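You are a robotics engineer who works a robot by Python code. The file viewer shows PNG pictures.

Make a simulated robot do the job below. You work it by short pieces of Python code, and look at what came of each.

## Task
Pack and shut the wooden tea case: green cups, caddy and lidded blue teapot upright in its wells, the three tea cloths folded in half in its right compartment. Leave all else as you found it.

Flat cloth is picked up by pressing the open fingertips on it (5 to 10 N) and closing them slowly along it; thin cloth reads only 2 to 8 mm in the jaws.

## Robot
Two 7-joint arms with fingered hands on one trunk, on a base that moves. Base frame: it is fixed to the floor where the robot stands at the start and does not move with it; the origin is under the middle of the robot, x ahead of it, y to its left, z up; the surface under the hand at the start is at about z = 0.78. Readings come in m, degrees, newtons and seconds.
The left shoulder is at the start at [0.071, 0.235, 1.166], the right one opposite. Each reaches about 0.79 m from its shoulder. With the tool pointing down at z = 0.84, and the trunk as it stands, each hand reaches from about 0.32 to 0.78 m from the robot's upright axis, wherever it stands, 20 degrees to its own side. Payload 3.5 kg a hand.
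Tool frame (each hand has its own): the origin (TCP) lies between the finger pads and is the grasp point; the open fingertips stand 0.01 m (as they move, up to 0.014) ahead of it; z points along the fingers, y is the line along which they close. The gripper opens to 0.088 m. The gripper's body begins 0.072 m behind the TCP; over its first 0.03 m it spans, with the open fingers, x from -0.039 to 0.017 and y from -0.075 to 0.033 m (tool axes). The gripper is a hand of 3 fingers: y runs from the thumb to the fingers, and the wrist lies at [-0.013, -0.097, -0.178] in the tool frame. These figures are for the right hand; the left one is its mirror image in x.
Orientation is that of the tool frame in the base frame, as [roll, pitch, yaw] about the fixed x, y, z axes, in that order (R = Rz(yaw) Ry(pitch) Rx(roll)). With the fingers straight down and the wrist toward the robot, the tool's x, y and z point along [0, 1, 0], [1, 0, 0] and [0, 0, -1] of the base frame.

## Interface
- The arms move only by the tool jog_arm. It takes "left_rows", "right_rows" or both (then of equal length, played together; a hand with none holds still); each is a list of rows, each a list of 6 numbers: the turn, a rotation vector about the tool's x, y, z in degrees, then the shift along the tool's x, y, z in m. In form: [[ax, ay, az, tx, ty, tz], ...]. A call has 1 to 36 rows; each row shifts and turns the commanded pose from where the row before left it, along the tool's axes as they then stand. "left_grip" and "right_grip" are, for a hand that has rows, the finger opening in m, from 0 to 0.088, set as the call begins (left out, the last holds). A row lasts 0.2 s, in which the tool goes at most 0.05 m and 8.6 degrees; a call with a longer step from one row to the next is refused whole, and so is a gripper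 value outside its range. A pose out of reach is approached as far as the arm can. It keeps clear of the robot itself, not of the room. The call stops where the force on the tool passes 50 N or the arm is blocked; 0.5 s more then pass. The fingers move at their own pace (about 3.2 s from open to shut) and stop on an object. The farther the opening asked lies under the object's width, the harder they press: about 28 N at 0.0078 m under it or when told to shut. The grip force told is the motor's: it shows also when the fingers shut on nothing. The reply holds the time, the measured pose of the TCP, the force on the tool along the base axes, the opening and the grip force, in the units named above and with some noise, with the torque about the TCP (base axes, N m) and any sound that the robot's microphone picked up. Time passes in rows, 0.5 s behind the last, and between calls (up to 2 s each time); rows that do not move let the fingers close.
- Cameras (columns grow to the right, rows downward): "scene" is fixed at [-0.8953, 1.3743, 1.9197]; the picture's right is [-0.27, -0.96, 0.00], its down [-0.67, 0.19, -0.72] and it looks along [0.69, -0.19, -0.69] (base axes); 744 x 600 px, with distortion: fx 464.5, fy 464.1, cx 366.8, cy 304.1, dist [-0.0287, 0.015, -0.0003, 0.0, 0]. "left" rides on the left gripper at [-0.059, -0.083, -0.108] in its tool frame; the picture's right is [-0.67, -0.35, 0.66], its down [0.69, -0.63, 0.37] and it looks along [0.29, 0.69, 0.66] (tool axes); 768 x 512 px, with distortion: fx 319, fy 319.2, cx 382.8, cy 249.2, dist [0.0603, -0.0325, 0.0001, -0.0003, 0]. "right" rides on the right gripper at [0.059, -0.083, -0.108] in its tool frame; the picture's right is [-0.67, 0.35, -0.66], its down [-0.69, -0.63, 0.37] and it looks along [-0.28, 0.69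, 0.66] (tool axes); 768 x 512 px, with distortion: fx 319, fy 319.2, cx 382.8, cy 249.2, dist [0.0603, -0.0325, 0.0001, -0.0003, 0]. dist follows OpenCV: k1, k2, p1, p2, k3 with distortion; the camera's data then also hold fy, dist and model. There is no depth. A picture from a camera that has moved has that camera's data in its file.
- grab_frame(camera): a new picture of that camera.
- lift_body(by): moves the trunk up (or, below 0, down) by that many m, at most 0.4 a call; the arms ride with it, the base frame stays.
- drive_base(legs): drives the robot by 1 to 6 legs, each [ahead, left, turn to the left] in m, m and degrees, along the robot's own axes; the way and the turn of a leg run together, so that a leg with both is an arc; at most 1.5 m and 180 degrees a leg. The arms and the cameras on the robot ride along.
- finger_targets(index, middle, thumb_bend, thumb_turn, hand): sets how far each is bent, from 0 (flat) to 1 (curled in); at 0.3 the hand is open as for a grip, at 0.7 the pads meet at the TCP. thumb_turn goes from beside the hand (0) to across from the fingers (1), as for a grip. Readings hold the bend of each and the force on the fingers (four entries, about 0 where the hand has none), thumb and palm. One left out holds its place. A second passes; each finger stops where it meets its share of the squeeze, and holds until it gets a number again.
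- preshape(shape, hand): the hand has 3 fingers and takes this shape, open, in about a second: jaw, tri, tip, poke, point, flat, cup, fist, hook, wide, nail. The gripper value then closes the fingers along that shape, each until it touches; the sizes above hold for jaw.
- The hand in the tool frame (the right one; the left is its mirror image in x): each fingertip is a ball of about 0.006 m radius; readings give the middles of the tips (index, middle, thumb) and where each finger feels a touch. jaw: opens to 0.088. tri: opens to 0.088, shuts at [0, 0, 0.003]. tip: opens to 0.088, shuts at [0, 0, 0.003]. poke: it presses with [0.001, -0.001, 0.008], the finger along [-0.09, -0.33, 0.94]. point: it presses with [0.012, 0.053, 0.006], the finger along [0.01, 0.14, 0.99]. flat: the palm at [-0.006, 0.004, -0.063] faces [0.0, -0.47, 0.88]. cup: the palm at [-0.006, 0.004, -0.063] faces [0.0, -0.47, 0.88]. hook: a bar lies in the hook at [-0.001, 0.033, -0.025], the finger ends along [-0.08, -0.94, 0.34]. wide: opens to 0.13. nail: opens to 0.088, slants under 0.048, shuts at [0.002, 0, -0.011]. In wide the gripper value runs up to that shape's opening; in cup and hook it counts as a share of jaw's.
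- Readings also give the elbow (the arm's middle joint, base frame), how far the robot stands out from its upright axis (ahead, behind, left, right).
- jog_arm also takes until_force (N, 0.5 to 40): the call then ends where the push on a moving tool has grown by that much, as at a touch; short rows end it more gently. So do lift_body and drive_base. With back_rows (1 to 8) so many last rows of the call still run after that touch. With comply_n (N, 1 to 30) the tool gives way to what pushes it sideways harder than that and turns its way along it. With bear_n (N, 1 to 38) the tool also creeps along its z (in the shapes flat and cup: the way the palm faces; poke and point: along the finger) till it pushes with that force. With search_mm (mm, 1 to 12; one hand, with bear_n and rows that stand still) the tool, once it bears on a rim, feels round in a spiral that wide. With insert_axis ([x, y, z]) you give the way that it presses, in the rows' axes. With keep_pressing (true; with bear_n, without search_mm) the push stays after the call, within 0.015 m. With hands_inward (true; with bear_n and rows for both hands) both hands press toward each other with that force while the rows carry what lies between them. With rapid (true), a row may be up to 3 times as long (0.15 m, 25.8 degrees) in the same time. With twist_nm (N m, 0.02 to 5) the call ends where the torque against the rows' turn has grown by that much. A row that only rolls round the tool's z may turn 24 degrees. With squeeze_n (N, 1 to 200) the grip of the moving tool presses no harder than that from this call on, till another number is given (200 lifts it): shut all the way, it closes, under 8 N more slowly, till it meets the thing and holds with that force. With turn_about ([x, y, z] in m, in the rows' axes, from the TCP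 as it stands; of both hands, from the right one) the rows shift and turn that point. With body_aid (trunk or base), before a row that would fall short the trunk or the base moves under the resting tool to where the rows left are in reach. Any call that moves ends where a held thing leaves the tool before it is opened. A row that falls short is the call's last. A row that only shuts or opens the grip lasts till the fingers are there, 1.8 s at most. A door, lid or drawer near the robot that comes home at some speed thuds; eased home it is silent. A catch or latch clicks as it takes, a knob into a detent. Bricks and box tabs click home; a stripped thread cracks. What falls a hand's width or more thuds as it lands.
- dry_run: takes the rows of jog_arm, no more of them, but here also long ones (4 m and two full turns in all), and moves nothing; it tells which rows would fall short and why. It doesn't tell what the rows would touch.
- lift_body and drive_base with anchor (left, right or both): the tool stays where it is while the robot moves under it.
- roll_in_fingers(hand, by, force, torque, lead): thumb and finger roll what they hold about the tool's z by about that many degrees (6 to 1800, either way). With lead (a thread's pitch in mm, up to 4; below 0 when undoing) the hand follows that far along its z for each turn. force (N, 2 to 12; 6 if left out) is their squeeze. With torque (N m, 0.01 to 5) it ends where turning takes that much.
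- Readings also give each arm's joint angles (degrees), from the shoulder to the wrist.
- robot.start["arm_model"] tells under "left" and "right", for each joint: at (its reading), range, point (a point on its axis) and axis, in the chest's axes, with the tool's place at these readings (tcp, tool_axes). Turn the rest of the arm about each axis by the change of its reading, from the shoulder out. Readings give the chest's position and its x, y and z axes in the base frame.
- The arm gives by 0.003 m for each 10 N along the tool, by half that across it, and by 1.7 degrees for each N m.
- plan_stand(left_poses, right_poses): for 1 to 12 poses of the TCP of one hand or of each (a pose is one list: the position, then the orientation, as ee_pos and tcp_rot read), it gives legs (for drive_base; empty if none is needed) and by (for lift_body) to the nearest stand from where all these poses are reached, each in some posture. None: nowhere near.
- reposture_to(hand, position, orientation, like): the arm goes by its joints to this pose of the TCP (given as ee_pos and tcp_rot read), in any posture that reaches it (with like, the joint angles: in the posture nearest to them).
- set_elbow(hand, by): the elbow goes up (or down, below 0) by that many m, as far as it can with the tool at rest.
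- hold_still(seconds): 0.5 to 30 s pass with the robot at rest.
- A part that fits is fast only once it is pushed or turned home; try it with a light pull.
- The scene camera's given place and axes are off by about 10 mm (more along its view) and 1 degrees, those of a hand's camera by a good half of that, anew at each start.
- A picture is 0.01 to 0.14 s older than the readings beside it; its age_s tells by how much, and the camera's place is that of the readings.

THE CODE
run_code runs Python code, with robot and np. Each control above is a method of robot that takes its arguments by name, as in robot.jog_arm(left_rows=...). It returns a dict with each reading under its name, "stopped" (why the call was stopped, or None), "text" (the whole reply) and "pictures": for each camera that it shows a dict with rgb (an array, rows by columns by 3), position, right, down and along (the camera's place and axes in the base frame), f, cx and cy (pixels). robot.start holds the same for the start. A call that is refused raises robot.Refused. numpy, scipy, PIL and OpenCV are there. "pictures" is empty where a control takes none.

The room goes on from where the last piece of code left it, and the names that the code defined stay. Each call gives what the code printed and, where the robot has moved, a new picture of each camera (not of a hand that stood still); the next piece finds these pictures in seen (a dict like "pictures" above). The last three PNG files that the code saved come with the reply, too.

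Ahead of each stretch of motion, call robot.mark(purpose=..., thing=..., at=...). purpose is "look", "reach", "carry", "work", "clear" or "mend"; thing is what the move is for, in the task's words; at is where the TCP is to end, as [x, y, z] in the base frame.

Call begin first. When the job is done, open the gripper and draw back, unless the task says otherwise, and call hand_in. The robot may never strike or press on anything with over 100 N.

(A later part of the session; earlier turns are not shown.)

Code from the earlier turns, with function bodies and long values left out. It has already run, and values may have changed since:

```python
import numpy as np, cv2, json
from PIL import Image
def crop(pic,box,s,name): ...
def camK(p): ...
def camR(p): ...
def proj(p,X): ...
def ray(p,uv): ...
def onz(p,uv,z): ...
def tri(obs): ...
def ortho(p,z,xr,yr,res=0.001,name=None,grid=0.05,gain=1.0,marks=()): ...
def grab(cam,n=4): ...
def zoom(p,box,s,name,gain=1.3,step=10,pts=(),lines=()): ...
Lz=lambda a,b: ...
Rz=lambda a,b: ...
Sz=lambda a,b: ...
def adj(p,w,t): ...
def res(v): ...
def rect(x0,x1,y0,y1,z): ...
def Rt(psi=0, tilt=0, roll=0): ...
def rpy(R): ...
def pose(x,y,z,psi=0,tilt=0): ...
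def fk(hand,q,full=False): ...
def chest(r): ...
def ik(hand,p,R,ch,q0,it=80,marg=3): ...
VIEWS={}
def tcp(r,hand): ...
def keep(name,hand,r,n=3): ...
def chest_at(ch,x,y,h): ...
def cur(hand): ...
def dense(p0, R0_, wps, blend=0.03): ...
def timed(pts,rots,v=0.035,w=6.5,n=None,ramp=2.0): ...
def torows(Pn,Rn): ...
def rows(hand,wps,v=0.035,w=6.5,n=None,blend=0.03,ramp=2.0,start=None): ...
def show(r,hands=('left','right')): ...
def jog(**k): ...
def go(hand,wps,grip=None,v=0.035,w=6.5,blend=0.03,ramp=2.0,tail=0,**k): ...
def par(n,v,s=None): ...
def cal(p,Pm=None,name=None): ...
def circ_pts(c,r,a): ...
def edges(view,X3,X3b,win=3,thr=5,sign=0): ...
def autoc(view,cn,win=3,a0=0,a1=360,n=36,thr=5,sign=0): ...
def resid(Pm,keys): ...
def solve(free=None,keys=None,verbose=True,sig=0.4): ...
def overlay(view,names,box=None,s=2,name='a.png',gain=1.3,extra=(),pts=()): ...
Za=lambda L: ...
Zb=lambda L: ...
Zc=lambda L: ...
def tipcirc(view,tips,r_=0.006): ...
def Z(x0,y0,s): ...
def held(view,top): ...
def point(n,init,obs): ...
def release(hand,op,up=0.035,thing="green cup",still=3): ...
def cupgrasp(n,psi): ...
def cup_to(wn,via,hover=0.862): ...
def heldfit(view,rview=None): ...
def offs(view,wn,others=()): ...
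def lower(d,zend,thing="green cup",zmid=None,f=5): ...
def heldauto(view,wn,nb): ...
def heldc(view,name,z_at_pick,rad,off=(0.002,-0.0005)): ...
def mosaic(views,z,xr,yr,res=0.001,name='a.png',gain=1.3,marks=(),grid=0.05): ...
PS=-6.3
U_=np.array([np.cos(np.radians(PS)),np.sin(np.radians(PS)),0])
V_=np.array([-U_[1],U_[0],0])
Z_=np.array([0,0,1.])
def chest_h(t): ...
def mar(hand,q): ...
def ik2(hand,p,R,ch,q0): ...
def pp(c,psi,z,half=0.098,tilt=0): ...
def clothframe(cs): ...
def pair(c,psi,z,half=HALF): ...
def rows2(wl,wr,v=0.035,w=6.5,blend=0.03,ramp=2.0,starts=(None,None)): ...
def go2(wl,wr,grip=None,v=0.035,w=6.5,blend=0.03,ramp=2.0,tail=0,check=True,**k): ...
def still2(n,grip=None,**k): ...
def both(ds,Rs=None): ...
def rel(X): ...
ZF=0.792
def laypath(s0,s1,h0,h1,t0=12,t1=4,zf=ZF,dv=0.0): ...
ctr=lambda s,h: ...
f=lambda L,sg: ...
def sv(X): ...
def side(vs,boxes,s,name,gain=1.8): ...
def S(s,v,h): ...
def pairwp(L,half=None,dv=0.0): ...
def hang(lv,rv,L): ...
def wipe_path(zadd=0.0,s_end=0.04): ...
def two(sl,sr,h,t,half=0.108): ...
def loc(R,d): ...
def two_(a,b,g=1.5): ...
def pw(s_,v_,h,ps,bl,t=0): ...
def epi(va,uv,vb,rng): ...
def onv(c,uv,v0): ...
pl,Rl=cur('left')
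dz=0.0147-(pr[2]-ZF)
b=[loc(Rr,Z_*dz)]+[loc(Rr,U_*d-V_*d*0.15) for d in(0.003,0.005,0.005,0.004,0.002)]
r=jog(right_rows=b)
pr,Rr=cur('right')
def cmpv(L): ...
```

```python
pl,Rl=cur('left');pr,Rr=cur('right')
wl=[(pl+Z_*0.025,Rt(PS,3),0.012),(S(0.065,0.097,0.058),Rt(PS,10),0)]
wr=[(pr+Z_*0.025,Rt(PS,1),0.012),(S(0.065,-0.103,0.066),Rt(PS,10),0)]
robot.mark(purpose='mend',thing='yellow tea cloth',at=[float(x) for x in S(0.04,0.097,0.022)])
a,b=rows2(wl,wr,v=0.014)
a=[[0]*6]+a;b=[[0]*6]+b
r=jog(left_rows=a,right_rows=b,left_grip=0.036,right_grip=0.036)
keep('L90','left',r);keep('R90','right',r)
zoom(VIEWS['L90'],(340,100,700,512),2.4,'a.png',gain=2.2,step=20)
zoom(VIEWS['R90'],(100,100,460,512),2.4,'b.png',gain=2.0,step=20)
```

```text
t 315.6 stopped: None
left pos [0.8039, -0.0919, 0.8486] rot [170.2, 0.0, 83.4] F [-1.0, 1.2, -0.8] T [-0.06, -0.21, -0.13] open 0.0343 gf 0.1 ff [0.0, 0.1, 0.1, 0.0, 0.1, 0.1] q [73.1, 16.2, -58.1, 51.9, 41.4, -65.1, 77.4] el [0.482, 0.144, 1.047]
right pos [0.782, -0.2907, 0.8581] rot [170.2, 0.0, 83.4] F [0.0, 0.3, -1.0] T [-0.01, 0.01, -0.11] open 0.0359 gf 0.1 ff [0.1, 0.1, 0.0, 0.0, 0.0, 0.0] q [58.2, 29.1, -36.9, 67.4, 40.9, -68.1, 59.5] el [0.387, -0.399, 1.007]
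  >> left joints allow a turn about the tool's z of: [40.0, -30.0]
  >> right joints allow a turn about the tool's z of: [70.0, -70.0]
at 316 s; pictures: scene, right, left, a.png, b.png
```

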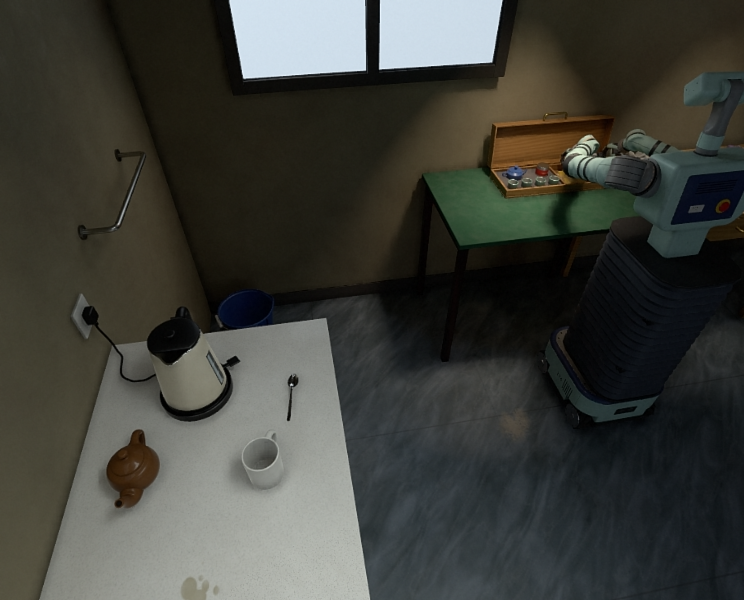

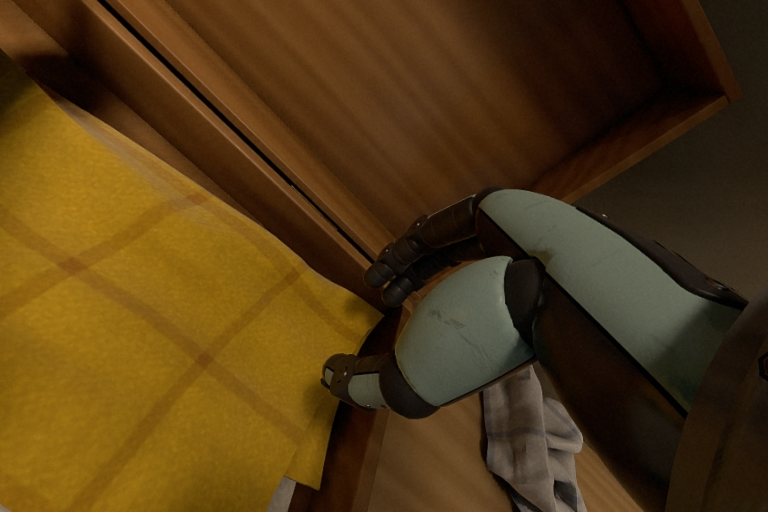

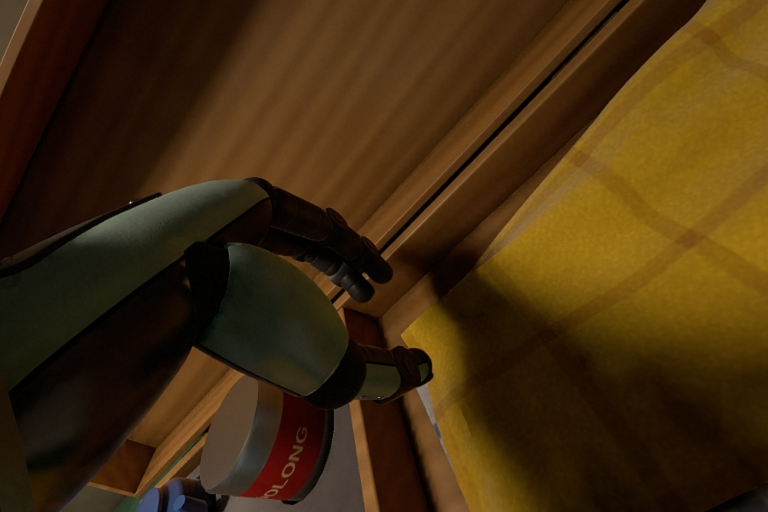

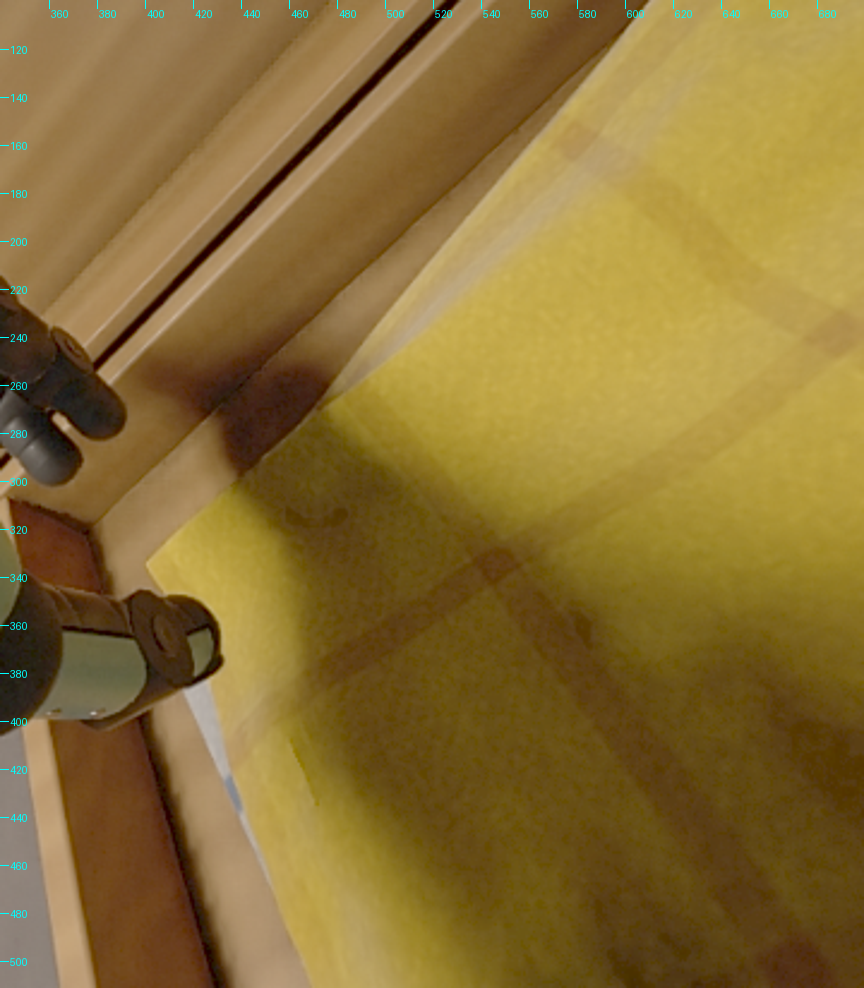

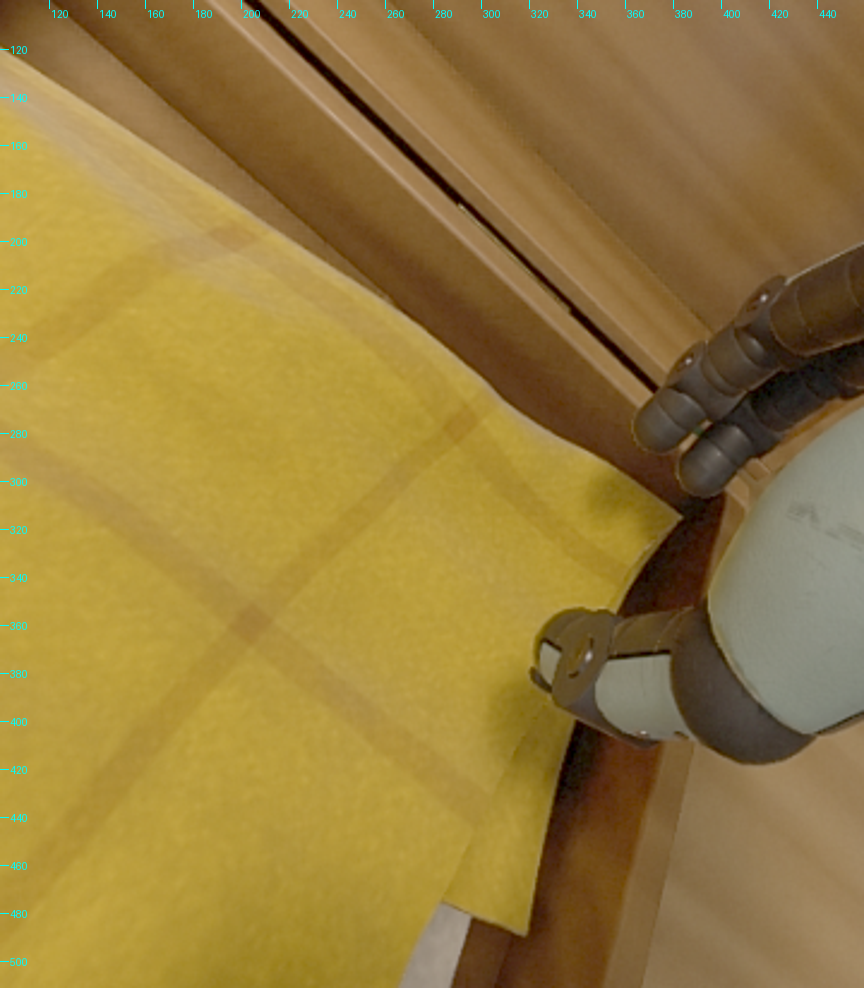

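```python
hang('L90','R90',[('mid0',(579,156),(196,199)),('mid-.07',(707,37),(292,275)),('crest-.07',(692,20),(304,265)),('near0',(688,238),(71,266)),('crestL.06',(476,266),(47,91))])
for v0 in(-0.127,-0.133,-0.139):print('R end',onv(cal('R90'),(384,315),v0),'midstripe end',onv(cal('R90'),(360,343),v0))
for v0 in(0.108,0.113,0.118):print('L end',onv(cal('L90'),(401,335),v0))
X,e=tri([(cal('L89'),(335,218)),(cal('L90'),(401,335))]);print('foldL',sv(X),np.abs(e).max())
for v0 in(-0.10,-0.11):print([onv(cal('R90'),uv,v0) for uv in[(330,281),(345,288),(360,298)]])
for v0 in(0.085,0.095):print([onv(cal('L90'),uv,v0) for uv in[(420,318),(435,304),(450,291)]])
sc=grab('scene',6);zoom(sc,(540,140,630,205),10,'b.png',gain=1.8,step=10)
```

```text
mid0 [ 0.034 -0.011  0.018] 0.2
mid-.07 [ 0.037 -0.073  0.023] 2.2
crest-.07 [ 0.032 -0.074  0.03 ] 1.4
near0 [ 0.089 -0.005  0.005] 0.4
crestL.06 [0.04  0.059 0.015] 0.3
R end [ 0.031 -0.127  0.043] midstripe end [ 0.045 -0.127  0.028]
R end [ 0.021 -0.133  0.034] midstripe end [ 0.037 -0.133  0.018]
R end [ 0.011 -0.139  0.025] midstripe end [ 0.028 -0.139  0.008]
L end [0.057 0.108 0.032]
L end [0.049 0.113 0.024]
L end [0.042 0.118 0.016]
foldL [0.075 0.09  0.048] 14.5
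[array([ 0.003, -0.1  ,  0.006]), array([ 0.029, -0.1  ,  0.036]), array([ 0.05 , -0.1  ,  0.059])]
[array([-0.027, -0.11 , -0.023]), array([ 0.004, -0.11 ,  0.012]), array([ 0.03 , -0.11 ,  0.039])]
[array([0.075, 0.085, 0.051]), array([0.054, 0.085, 0.029]), array([ 0.023,  0.085, -0.005])]
[array([0.056, 0.095, 0.031]), array([0.03 , 0.095, 0.003]), array([-0.008,  0.095, -0.038])]
at 316 s; pictures: b.png
```

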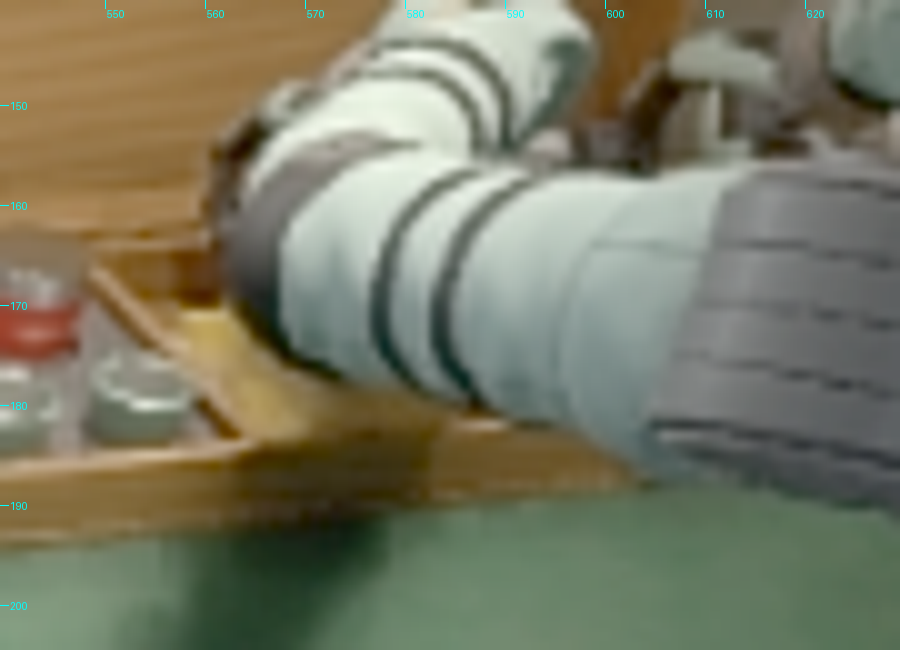

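```python
wl=[(S(0.047,0.096,0.042),Rt(PS,10),0.01),(S(0.046,0.096,0.0188),Rt(PS,10),0)]
wr=[(S(0.038,-0.106,0.058),Rt(PS,10),0.008),(S(0.037,-0.106,0.033),Rt(PS,10),0)]
r=go2(wl,wr,v=0.012)
keep('L91','left',r);keep('R91','right',r)
for h in('left','right'):
    p,R=cur(h);print(h,sv(p),[sv(p+R@np.array(t)) for t in r[h+'_fingertips']])
zoom(VIEWS['L91'],(300,200,540,440),3.6,'a.png',gain=2.4,step=20)
zoom(VIEWS['R91'],(240,200,480,440),3.6,'b.png',gain=2.2,step=20)
```

```text
t 318.2 stopped: None
left pos [0.822, -0.0945, 0.8109] rot [169.8, 0.0, 83.9] F [-1.0, -1.6, 0.6] T [0.34, -0.08, 0.17] open 0.0345 gf 0.0 ff [0.1, 0.0, 0.0, 0.0, 0.0, 0.0] q [75.3, 8.1, -60.0, 31.8, 38.2, -50.5, 71.0] el [0.472, 0.101, 1.047]
right pos [0.8095, -0.2967, 0.8246] rot [169.8, 0.1, 84.0] F [0.3, -0.5, 1.2] T [0.17, 0.3, 0.11] open 0.0359 gf 0.1 ff [0.0, 0.0, 0.0, 0.1, 0.0, 0.0] q [62.2, 24.5, -39.0, 50.6, 38.3, -54.6, 51.6] el [0.403, -0.372, 1.015]
  >> left joints allow a turn about the tool's z of: [20.0, -10.0]
  >> right joints allow a turn about the tool's z of: [40.0, -30.0]
left [0.047 0.096 0.019] [array([0.022, 0.091, 0.02 ]), array([0.023, 0.105, 0.02 ]), array([0.069, 0.096, 0.011])]
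right [ 0.037 -0.106  0.033] [array([ 0.013, -0.101,  0.034]), array([ 0.012, -0.115,  0.034]), array([ 0.061, -0.106,  0.026])]
at 318 s; pictures: scene, right, left, a.png, b.png
```

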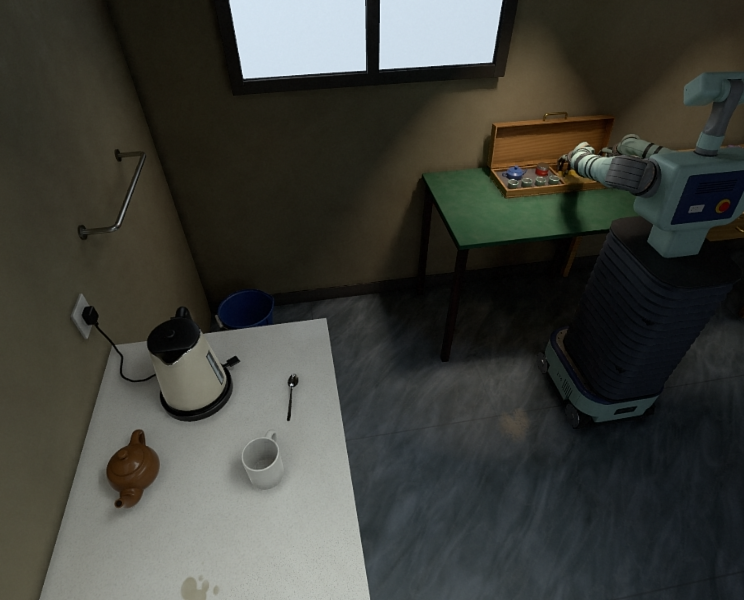

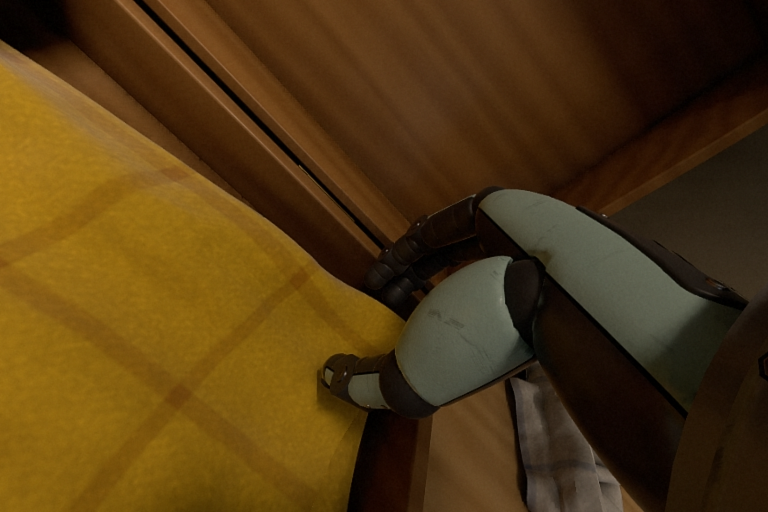

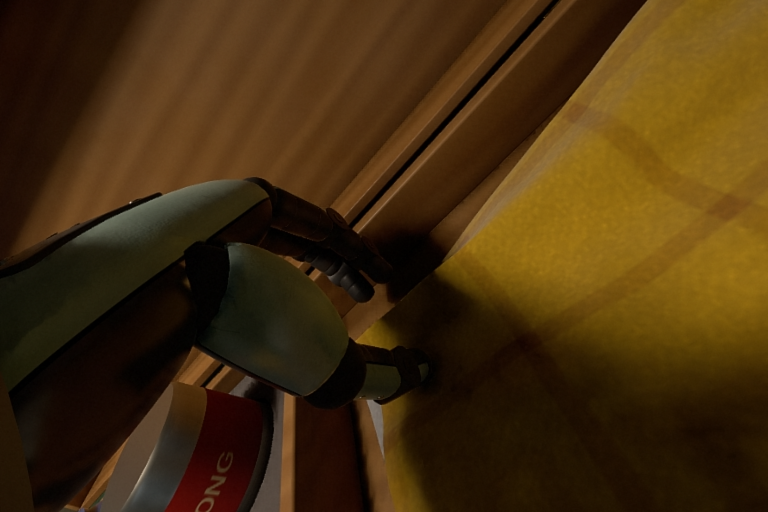

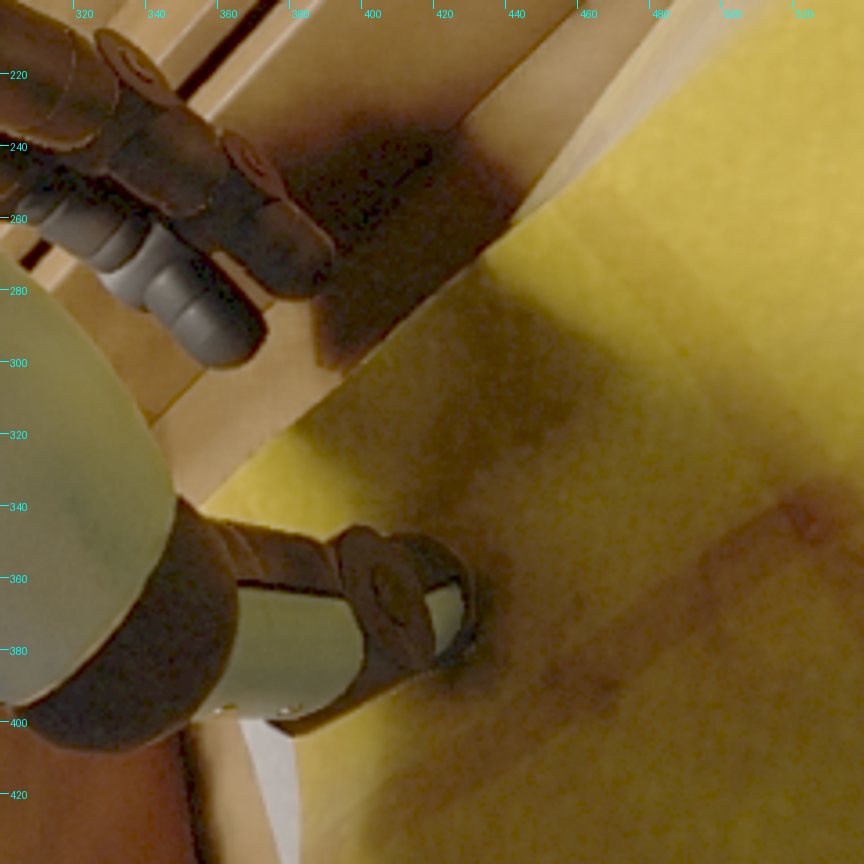

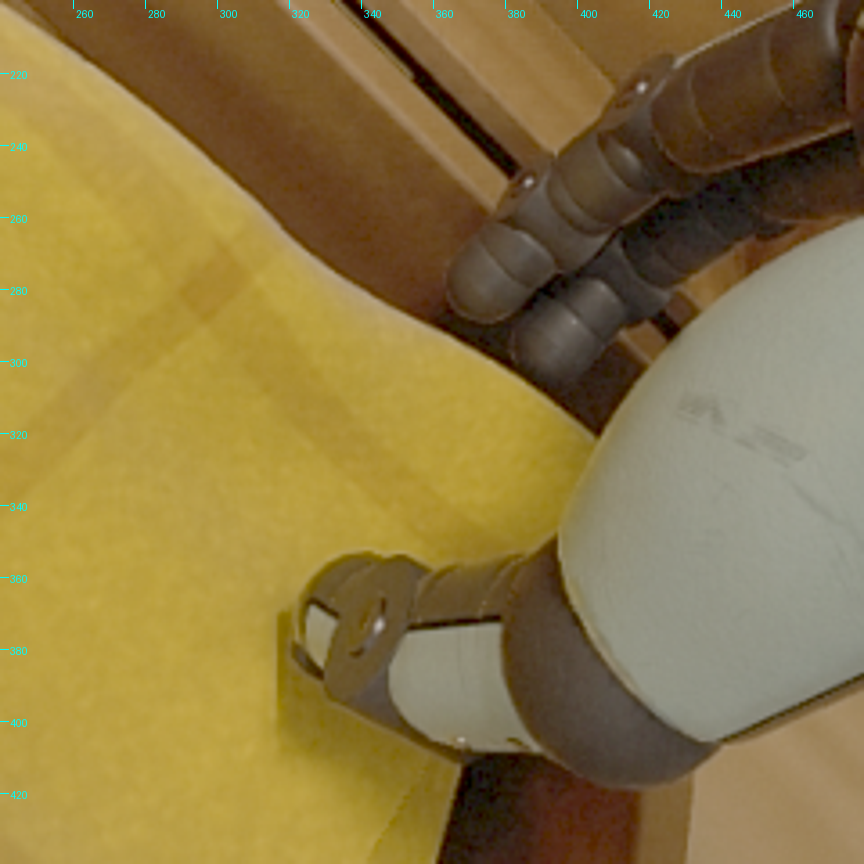

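```python
from scipy.optimize import least_squares
def dline(uv,poly):
    poly=np.array(poly,float);best=None
    for a_,b_ in zip(poly[:-1],poly[1:]):
        t=np.clip((uv-a_)@(b_-a_)/((b_-a_)@(b_-a_)),-0.5,1.5);q=a_+t*(b_-a_);d=np.linalg.norm(uv-q)*np.sign(np.cross(b_-a_,uv-a_))
        if best is None or abs(d)<abs(best):best=d
    return best
def crest(obs,v0,x0=(0.04,0.02)):
    f=lambda x:[dline(proj(cal(k),S(x[0],v0,x[1]))[0],pl_) for k,pl_ in obs]
    return least_squares(f,x0,diff_step=1e-3).x.round(4)
for v0 in(0.08,0.09,0.1,0.11):print(v0,crest([('L90',[(401,335),(420,318),(437,301),(455,286),(476,266)]),('L91',[(355,342),(380,318),(395,304),(420,282),(443,262)])],v0))
for v0 in(-0.08,-0.1,-0.115):print(v0,crest([('R90',[(304,265),(318,275),(330,281),(345,288),(360,298),(384,315)]),('R91',[(305,252),(322,268),(340,281),(360,291),(380,302),(405,321)])],v0,(0.03,0.035)))
```

```text
0.08 [0.031  0.0046]
0.09 [0.0275 0.0018]
0.1 [0.0361 0.01  ]
0.11 [0.037  0.0106]
-0.08 [0.0566 0.0583]
-0.1 [0.0259 0.0328]
-0.115 [0.0331 0.0435]
at 318 s; pictures: none, as the robot has not moved
```

```python
pl,Rl=cur('left');pr,Rr=cur('right')
a=[[0]*6]*2+[loc(Rl,-Z_*0.0005+U_*0.0004)]*3+[[0]*6]*3
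b=[[0]*6]+[loc(Rr,-Z_*0.0004)]*3+[[0]*6]*4
r=jog(left_rows=a,right_rows=b,left_grip=0.0,right_grip=0.0,squeeze_n=12)
print(r['left_fingertips'],r['right_fingertips'])
keep('L92','left',r);keep('R92','right',r)
zoom(VIEWS['L92'],(300,200,540,440),3.6,'a.png',gain=2.4,step=20)
zoom(VIEWS['R92'],(240,200,480,440),3.6,'b.png',gain=2.2,step=20)
```

```text
t 321.9 stopped: None
left pos [0.8236, -0.0943, 0.8101] rot [169.8, 0.1, 83.9] F [-3.3, 0.4, 3.4] T [0.07, -0.22, -0.05] open 0.0 gf 11.6 ff [0.0, 0.1, 0.0, 0.0, 0.0, 0.1] q [75.7, 7.3, -60.0, 29.7, 38.4, -49.2, 69.9] el [0.472, 0.096, 1.049]
right pos [0.81, -0.2971, 0.8236] rot [169.8, 0.1, 84.0] F [0.0, -0.5, -0.2] T [0.16, 0.02, 0.06] open 0.0 gf 11.7 ff [0.1, 0.0, 0.0, 0.0, 0.0, 0.1] q [62.3, 24.3, -39.0, 49.9, 38.3, -54.1, 51.3] el [0.403, -0.371, 1.016]
  >> left_mean force: [-3.2, 0.33, 3.29]
  >> right_mean force: [-0.03, -0.52, -0.17]
  >> left joints allow a turn about the tool's z of: [20.0, -10.0]
  >> right joints allow a turn about the tool's z of: [40.0, -30.0]
[[-0.0048, 0.0014, 0.0027], [0.0118, 0.0014, 0.0038], [0.0014, -0.0032, 0.0035]] [[0.006, -0.0004, 0.0015], [-0.0097, -0.0025, 0.0031], [-0.0019, -0.0001, 0.0021]]
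at 322 s; pictures: scene, right, left, a.png, b.png
```

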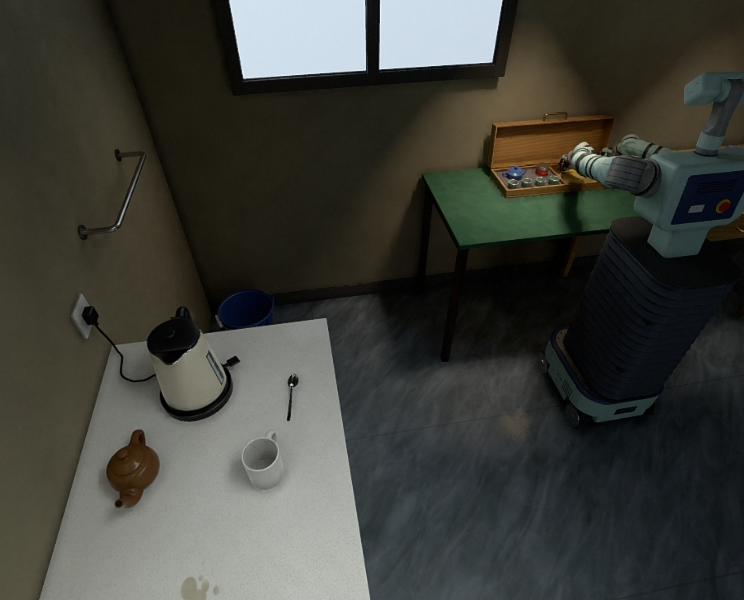

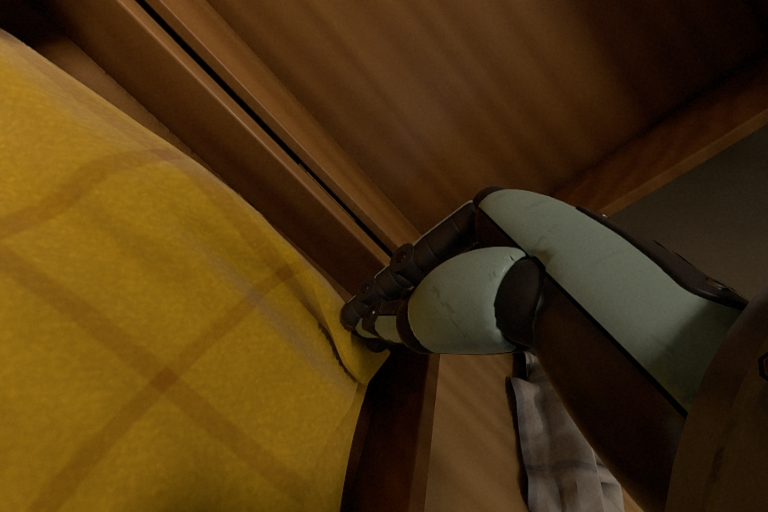

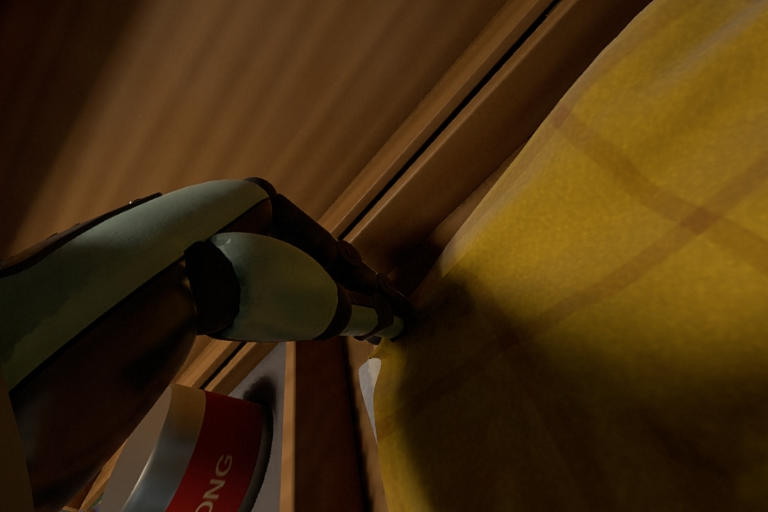

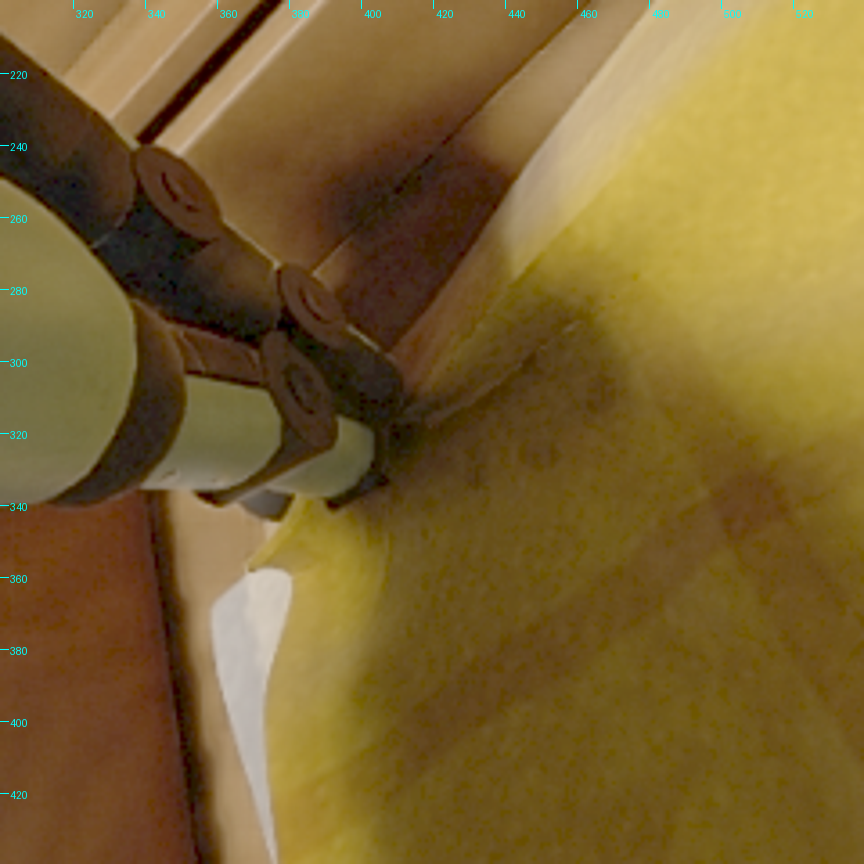

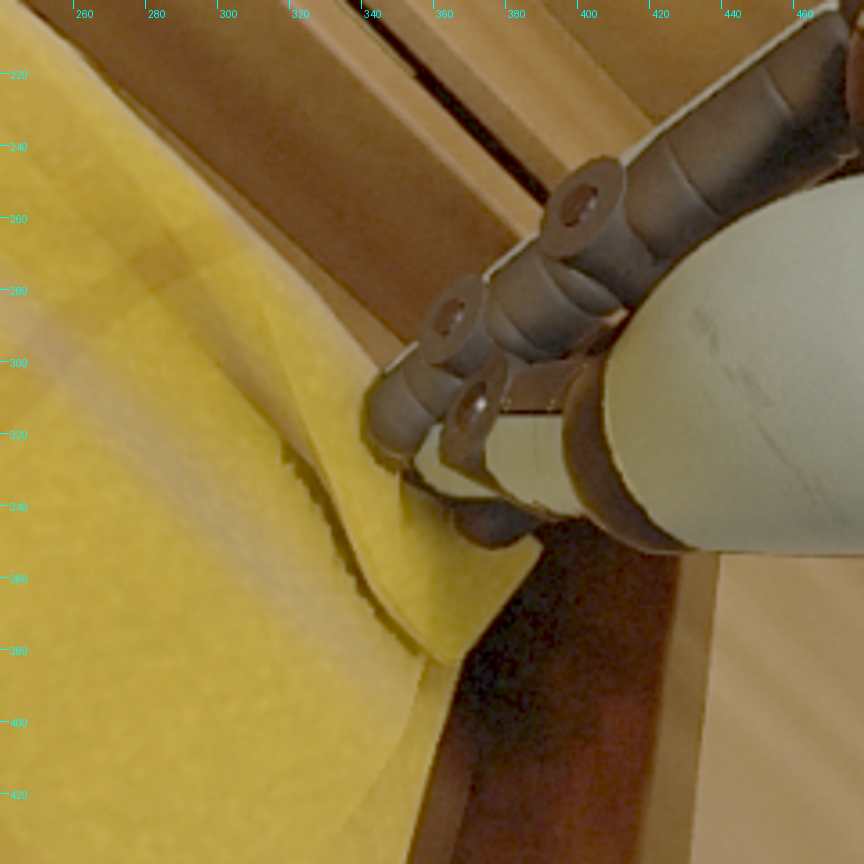

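```python
for v0 in(-0.122,-0.128,-0.134):print(onv(cal('R92'),(362,385),v0),onv(cal('R92'),(390,352),v0))
pl,Rl=cur('left');pr,Rr=cur('right')
a,b=rows2([(pl+Z_*0.014-U_*0.004,Rl)],[(pr+Z_*0.008-U_*0.008,Rt(PS,14))],v=0.004)
r=jog(left_rows=a,right_rows=b,right_grip=0.034)
print(r['left_fingertips'],r['right_fingertips'])
keep('L93','left',r);keep('R93','right',r)
for h in('left','right'):
    p,R=cur(h);print(h,sv(p),[sv(p+R@np.array(t)) for t in r[h+'_fingertips']])
zoom(VIEWS['L93'],(300,200,540,440),3.6,'a.png',gain=2.4,step=20)
zoom(VIEWS['R93'],(240,200,480,440),3.6,'b.png',gain=2.2,step=20)
```

```text
[ 0.056 -0.122  0.021] [ 0.044 -0.122  0.034]
[ 0.05  -0.128  0.012] [ 0.036 -0.128  0.026]
[ 0.043 -0.134  0.003] [ 0.029 -0.134  0.018]
t 323.4 stopped: None
left pos [0.8188, -0.0938, 0.8231] rot [169.8, 0.0, 83.9] F [0.2, -1.4, 0.2] T [0.4, 0.08, -0.03] open 0.0 gf 12.3 ff [0.0, 0.0, 0.0, 0.1, 0.0, 0.0] q [74.5, 10.7, -59.0, 38.3, 38.5, -55.3, 73.0] el [0.476, 0.115, 1.047]
right pos [0.8016, -0.2959, 0.8319] rot [166.2, -0.4, 83.4] F [-1.2, 0.6, 0.7] T [0.15, 0.05, -0.21] open 0.0343 gf 0.0 ff [0.1, 0.1, 0.0, 0.0, 0.0, 0.0] q [58.4, 26.5, -38.2, 58.9, 33.1, -55.8, 57.2] el [0.389, -0.386, 1.002]
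  >> left joints allow a turn about the tool's z of: [30.0, -20.0]
  >> right joints allow a turn about the tool's z of: [60.0, -30.0]
[[-0.0048, 0.0014, 0.0027], [0.0103, -0.0026, 0.0035], [0.0021, -0.0009, 0.003]] [[0.0051, 0.0227, 0.0045], [-0.0084, 0.023, 0.0032], [0.0001, -0.0238, 0.003]]
left [0.05  0.096 0.031] [array([0.048, 0.092, 0.029]), array([0.052, 0.107, 0.027]), array([0.05 , 0.099, 0.028])]
right [ 0.045 -0.106  0.04 ] [array([ 0.022, -0.101,  0.041]), array([ 0.022, -0.115,  0.042]), array([ 0.067, -0.106,  0.031])]
at 325 s; pictures: scene, right, left, a.png, b.png
```

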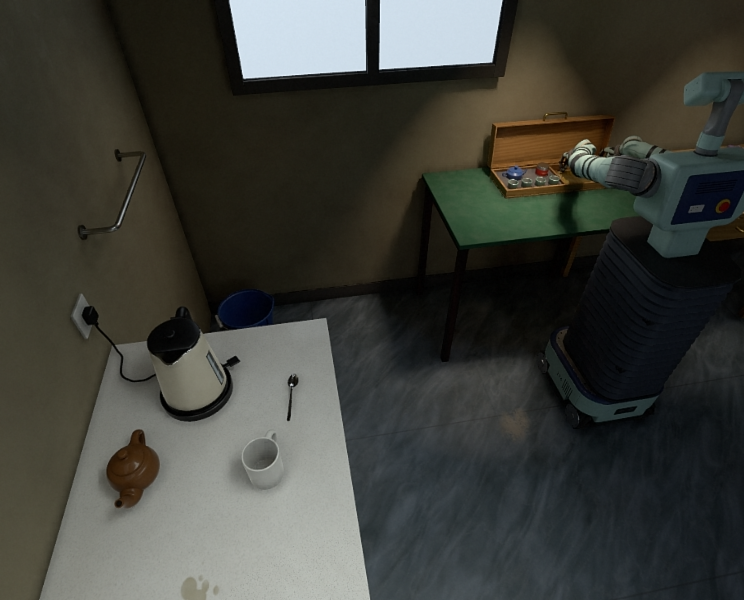

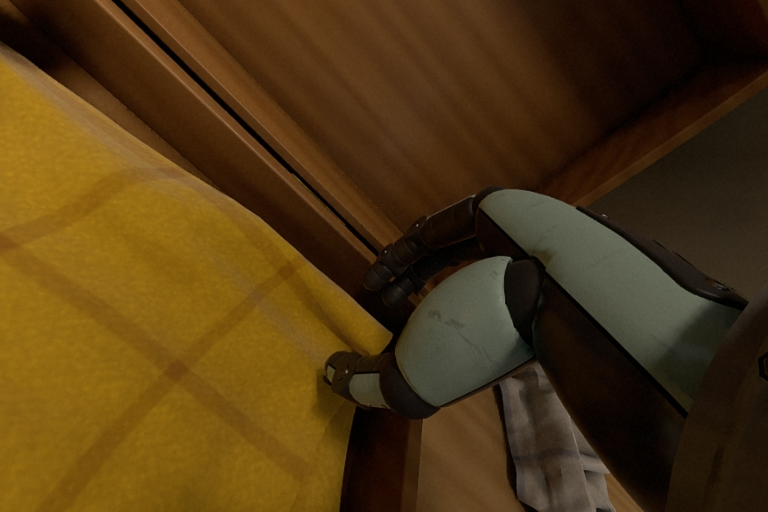

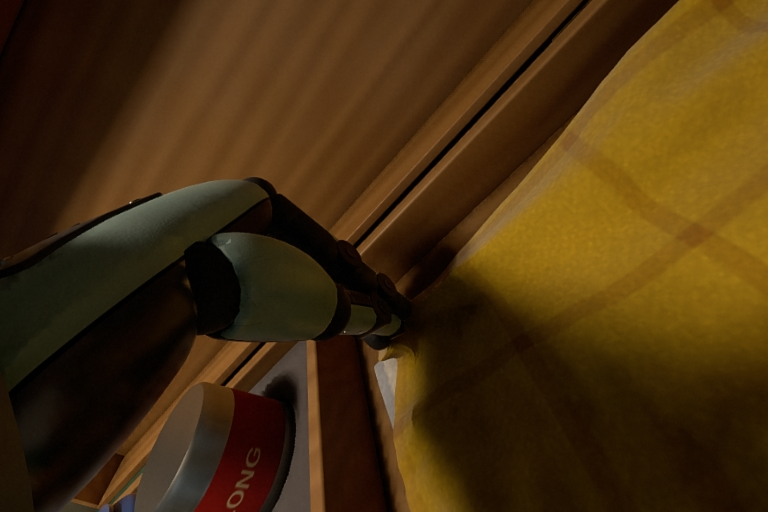

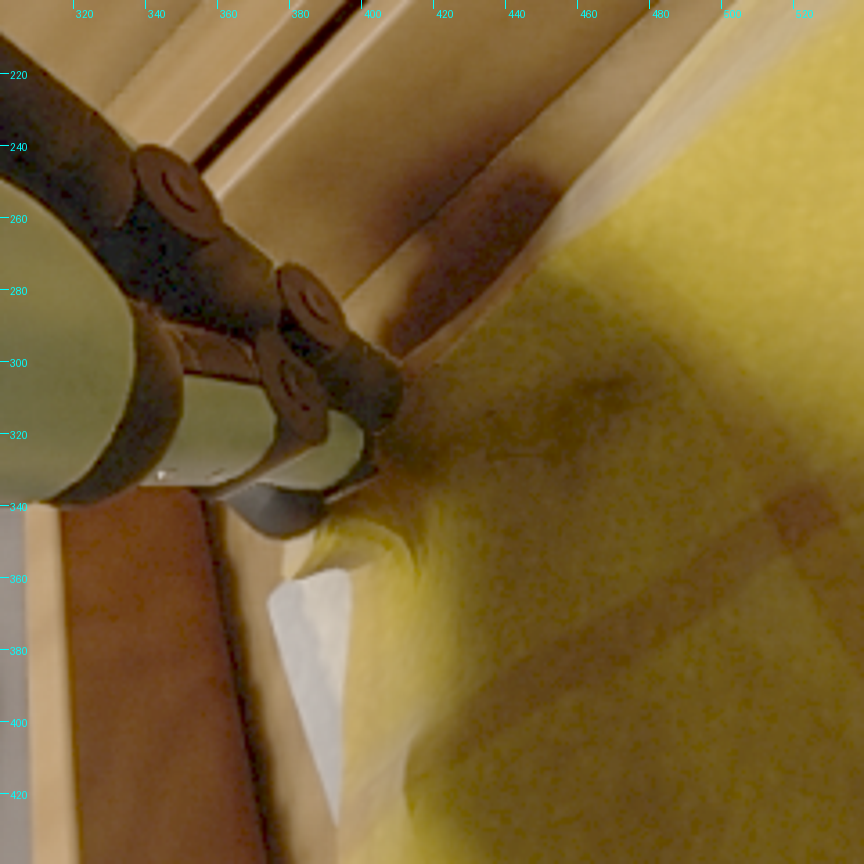

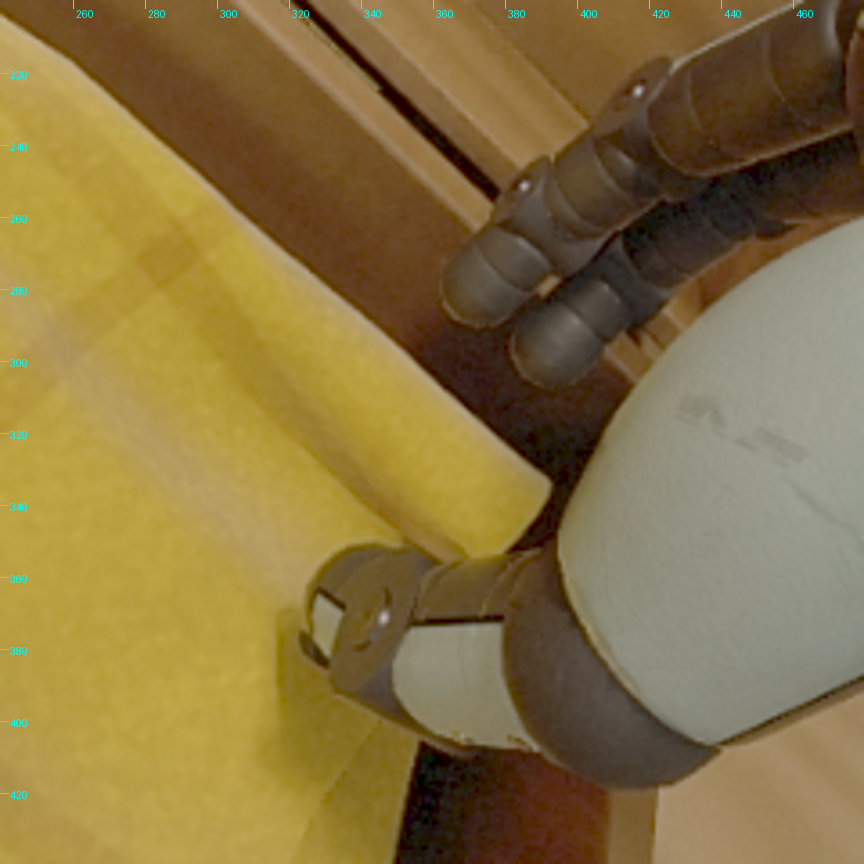

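```python
for v0 in(-0.124,-0.129,-0.134):print('R',onv(cal('R93'),(392,335),v0),onv(cal('R93'),(382,352),v0))
for v0 in(0.108,0.113,0.118):print('L loop top',onv(cal('L93'),(402,345),v0),'rear',onv(cal('L93'),(379,361),v0),'front',onv(cal('L93'),(415,360),v0))
X,e=tri([(cal('L92'),(359,368)),(cal('L93'),(375,365))]);print('white fold end',sv(X),np.abs(e).max())
print(onv(cal('L93'),(375,365),0.127),sv(onz(cal('L93'),(375,365),0.798).ravel()))
hang('L93','R93',[('mid0',(571,140),(166,172)),('mid-.07',(722,2),(287,271)),('near0',(694,235),(3,243))])
print(sv(onz(cal('L93'),(522,342),0.80).ravel()),sv(onz(cal('R93'),(177,370),0.80).ravel()))
```

```text
R [ 0.039 -0.124  0.038] [ 0.047 -0.124  0.033]
R [ 0.032 -0.129  0.032] [ 0.04  -0.129  0.027]
R [ 0.024 -0.134  0.025] [ 0.034 -0.134  0.02 ]
L loop top [0.049 0.108 0.008] rear [0.066 0.108 0.029] front [0.055 0.108 0.001]
L loop top [ 0.042  0.113 -0.   ] rear [0.06  0.113 0.022] front [ 0.048  0.113 -0.007]
L loop top [ 0.034  0.118 -0.008] rear [0.054 0.118 0.016] front [ 0.042  0.118 -0.016]
white fold end [0.043 0.131 0.003] 1.3
[0.047 0.127 0.008] [0.045 0.129 0.006]
mid0 [ 0.033 -0.006  0.018] 0.7
mid-.07 [ 0.034 -0.069  0.019] 3.0
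near0 [0.085 0.    0.004] 3.3
[0.084 0.06  0.008] [ 0.088 -0.061  0.008]
at 325 s; pictures: none, as the robot has not moved
```

```python
pl,Rl=cur('left');pr,Rr=cur('right')
a,b=rows2([(S(0.052,0.094,0.028),Rt(PS,8),0.004),(S(0.052,0.094,0.0168),Rt(PS,8),0)],[(S(0.045,-0.106,0.025),Rt(PS,12),0)],v=0.006)
a=[[0]*6]*3+a;b=[[0]*6]*3+b
r=jog(left_rows=a,right_rows=b,left_grip=0.03)
for h in('left','right'):
    p,R=cur(h);print(h,sv(p),[sv(p+R@np.array(t)) for t in r[h+'_fingertips']])
keep('L94','left',r);keep('R94','right',r)
zoom(VIEWS['L94'],(300,200,540,440),3.6,'a.png',gain=2.4,step=20)
zoom(VIEWS['R94'],(240,200,480,440),3.6,'b.png',gain=2.2,step=20)
```

```text
t 330.4 stopped: None
left pos [0.8171, -0.0963, 0.8093] rot [172.1, -0.3, 83.8] F [-2.4, -0.9, 1.9] T [0.34, -0.09, -0.06] open 0.0274 gf 0.0 ff [0.0, 0.0, 0.0, 0.0, 0.1, 0.0] q [75.8, 7.0, -58.6, 30.1, 40.8, -52.0, 68.2] el [0.472, 0.095, 1.05]
right pos [0.8014, -0.2956, 0.8168] rot [167.8, 0.3, 83.7] F [1.6, 0.2, -0.4] T [0.17, 0.22, 0.05] open 0.0343 gf 0.1 ff [0.0, 0.0, 0.1, 0.0, 0.0, 0.0] q [59.0, 25.2, -39.0, 55.1, 33.7, -54.2, 55.2] el [0.392, -0.379, 1.002]
  >> left joints allow a turn about the tool's z of: [20.0, -10.0]
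  >> right joints allow a turn about the tool's z of: [50.0, -30.0]
left [0.051 0.094 0.017] [array([0.03 , 0.089, 0.016]), array([0.03 , 0.103, 0.017]), array([0.072, 0.094, 0.012])]
right [ 0.045 -0.106  0.025] [array([ 0.022, -0.101,  0.025]), array([ 0.022, -0.114,  0.027]), array([ 0.068, -0.106,  0.017])]
at 330 s; pictures: scene, right, left, a.png, b.png
```

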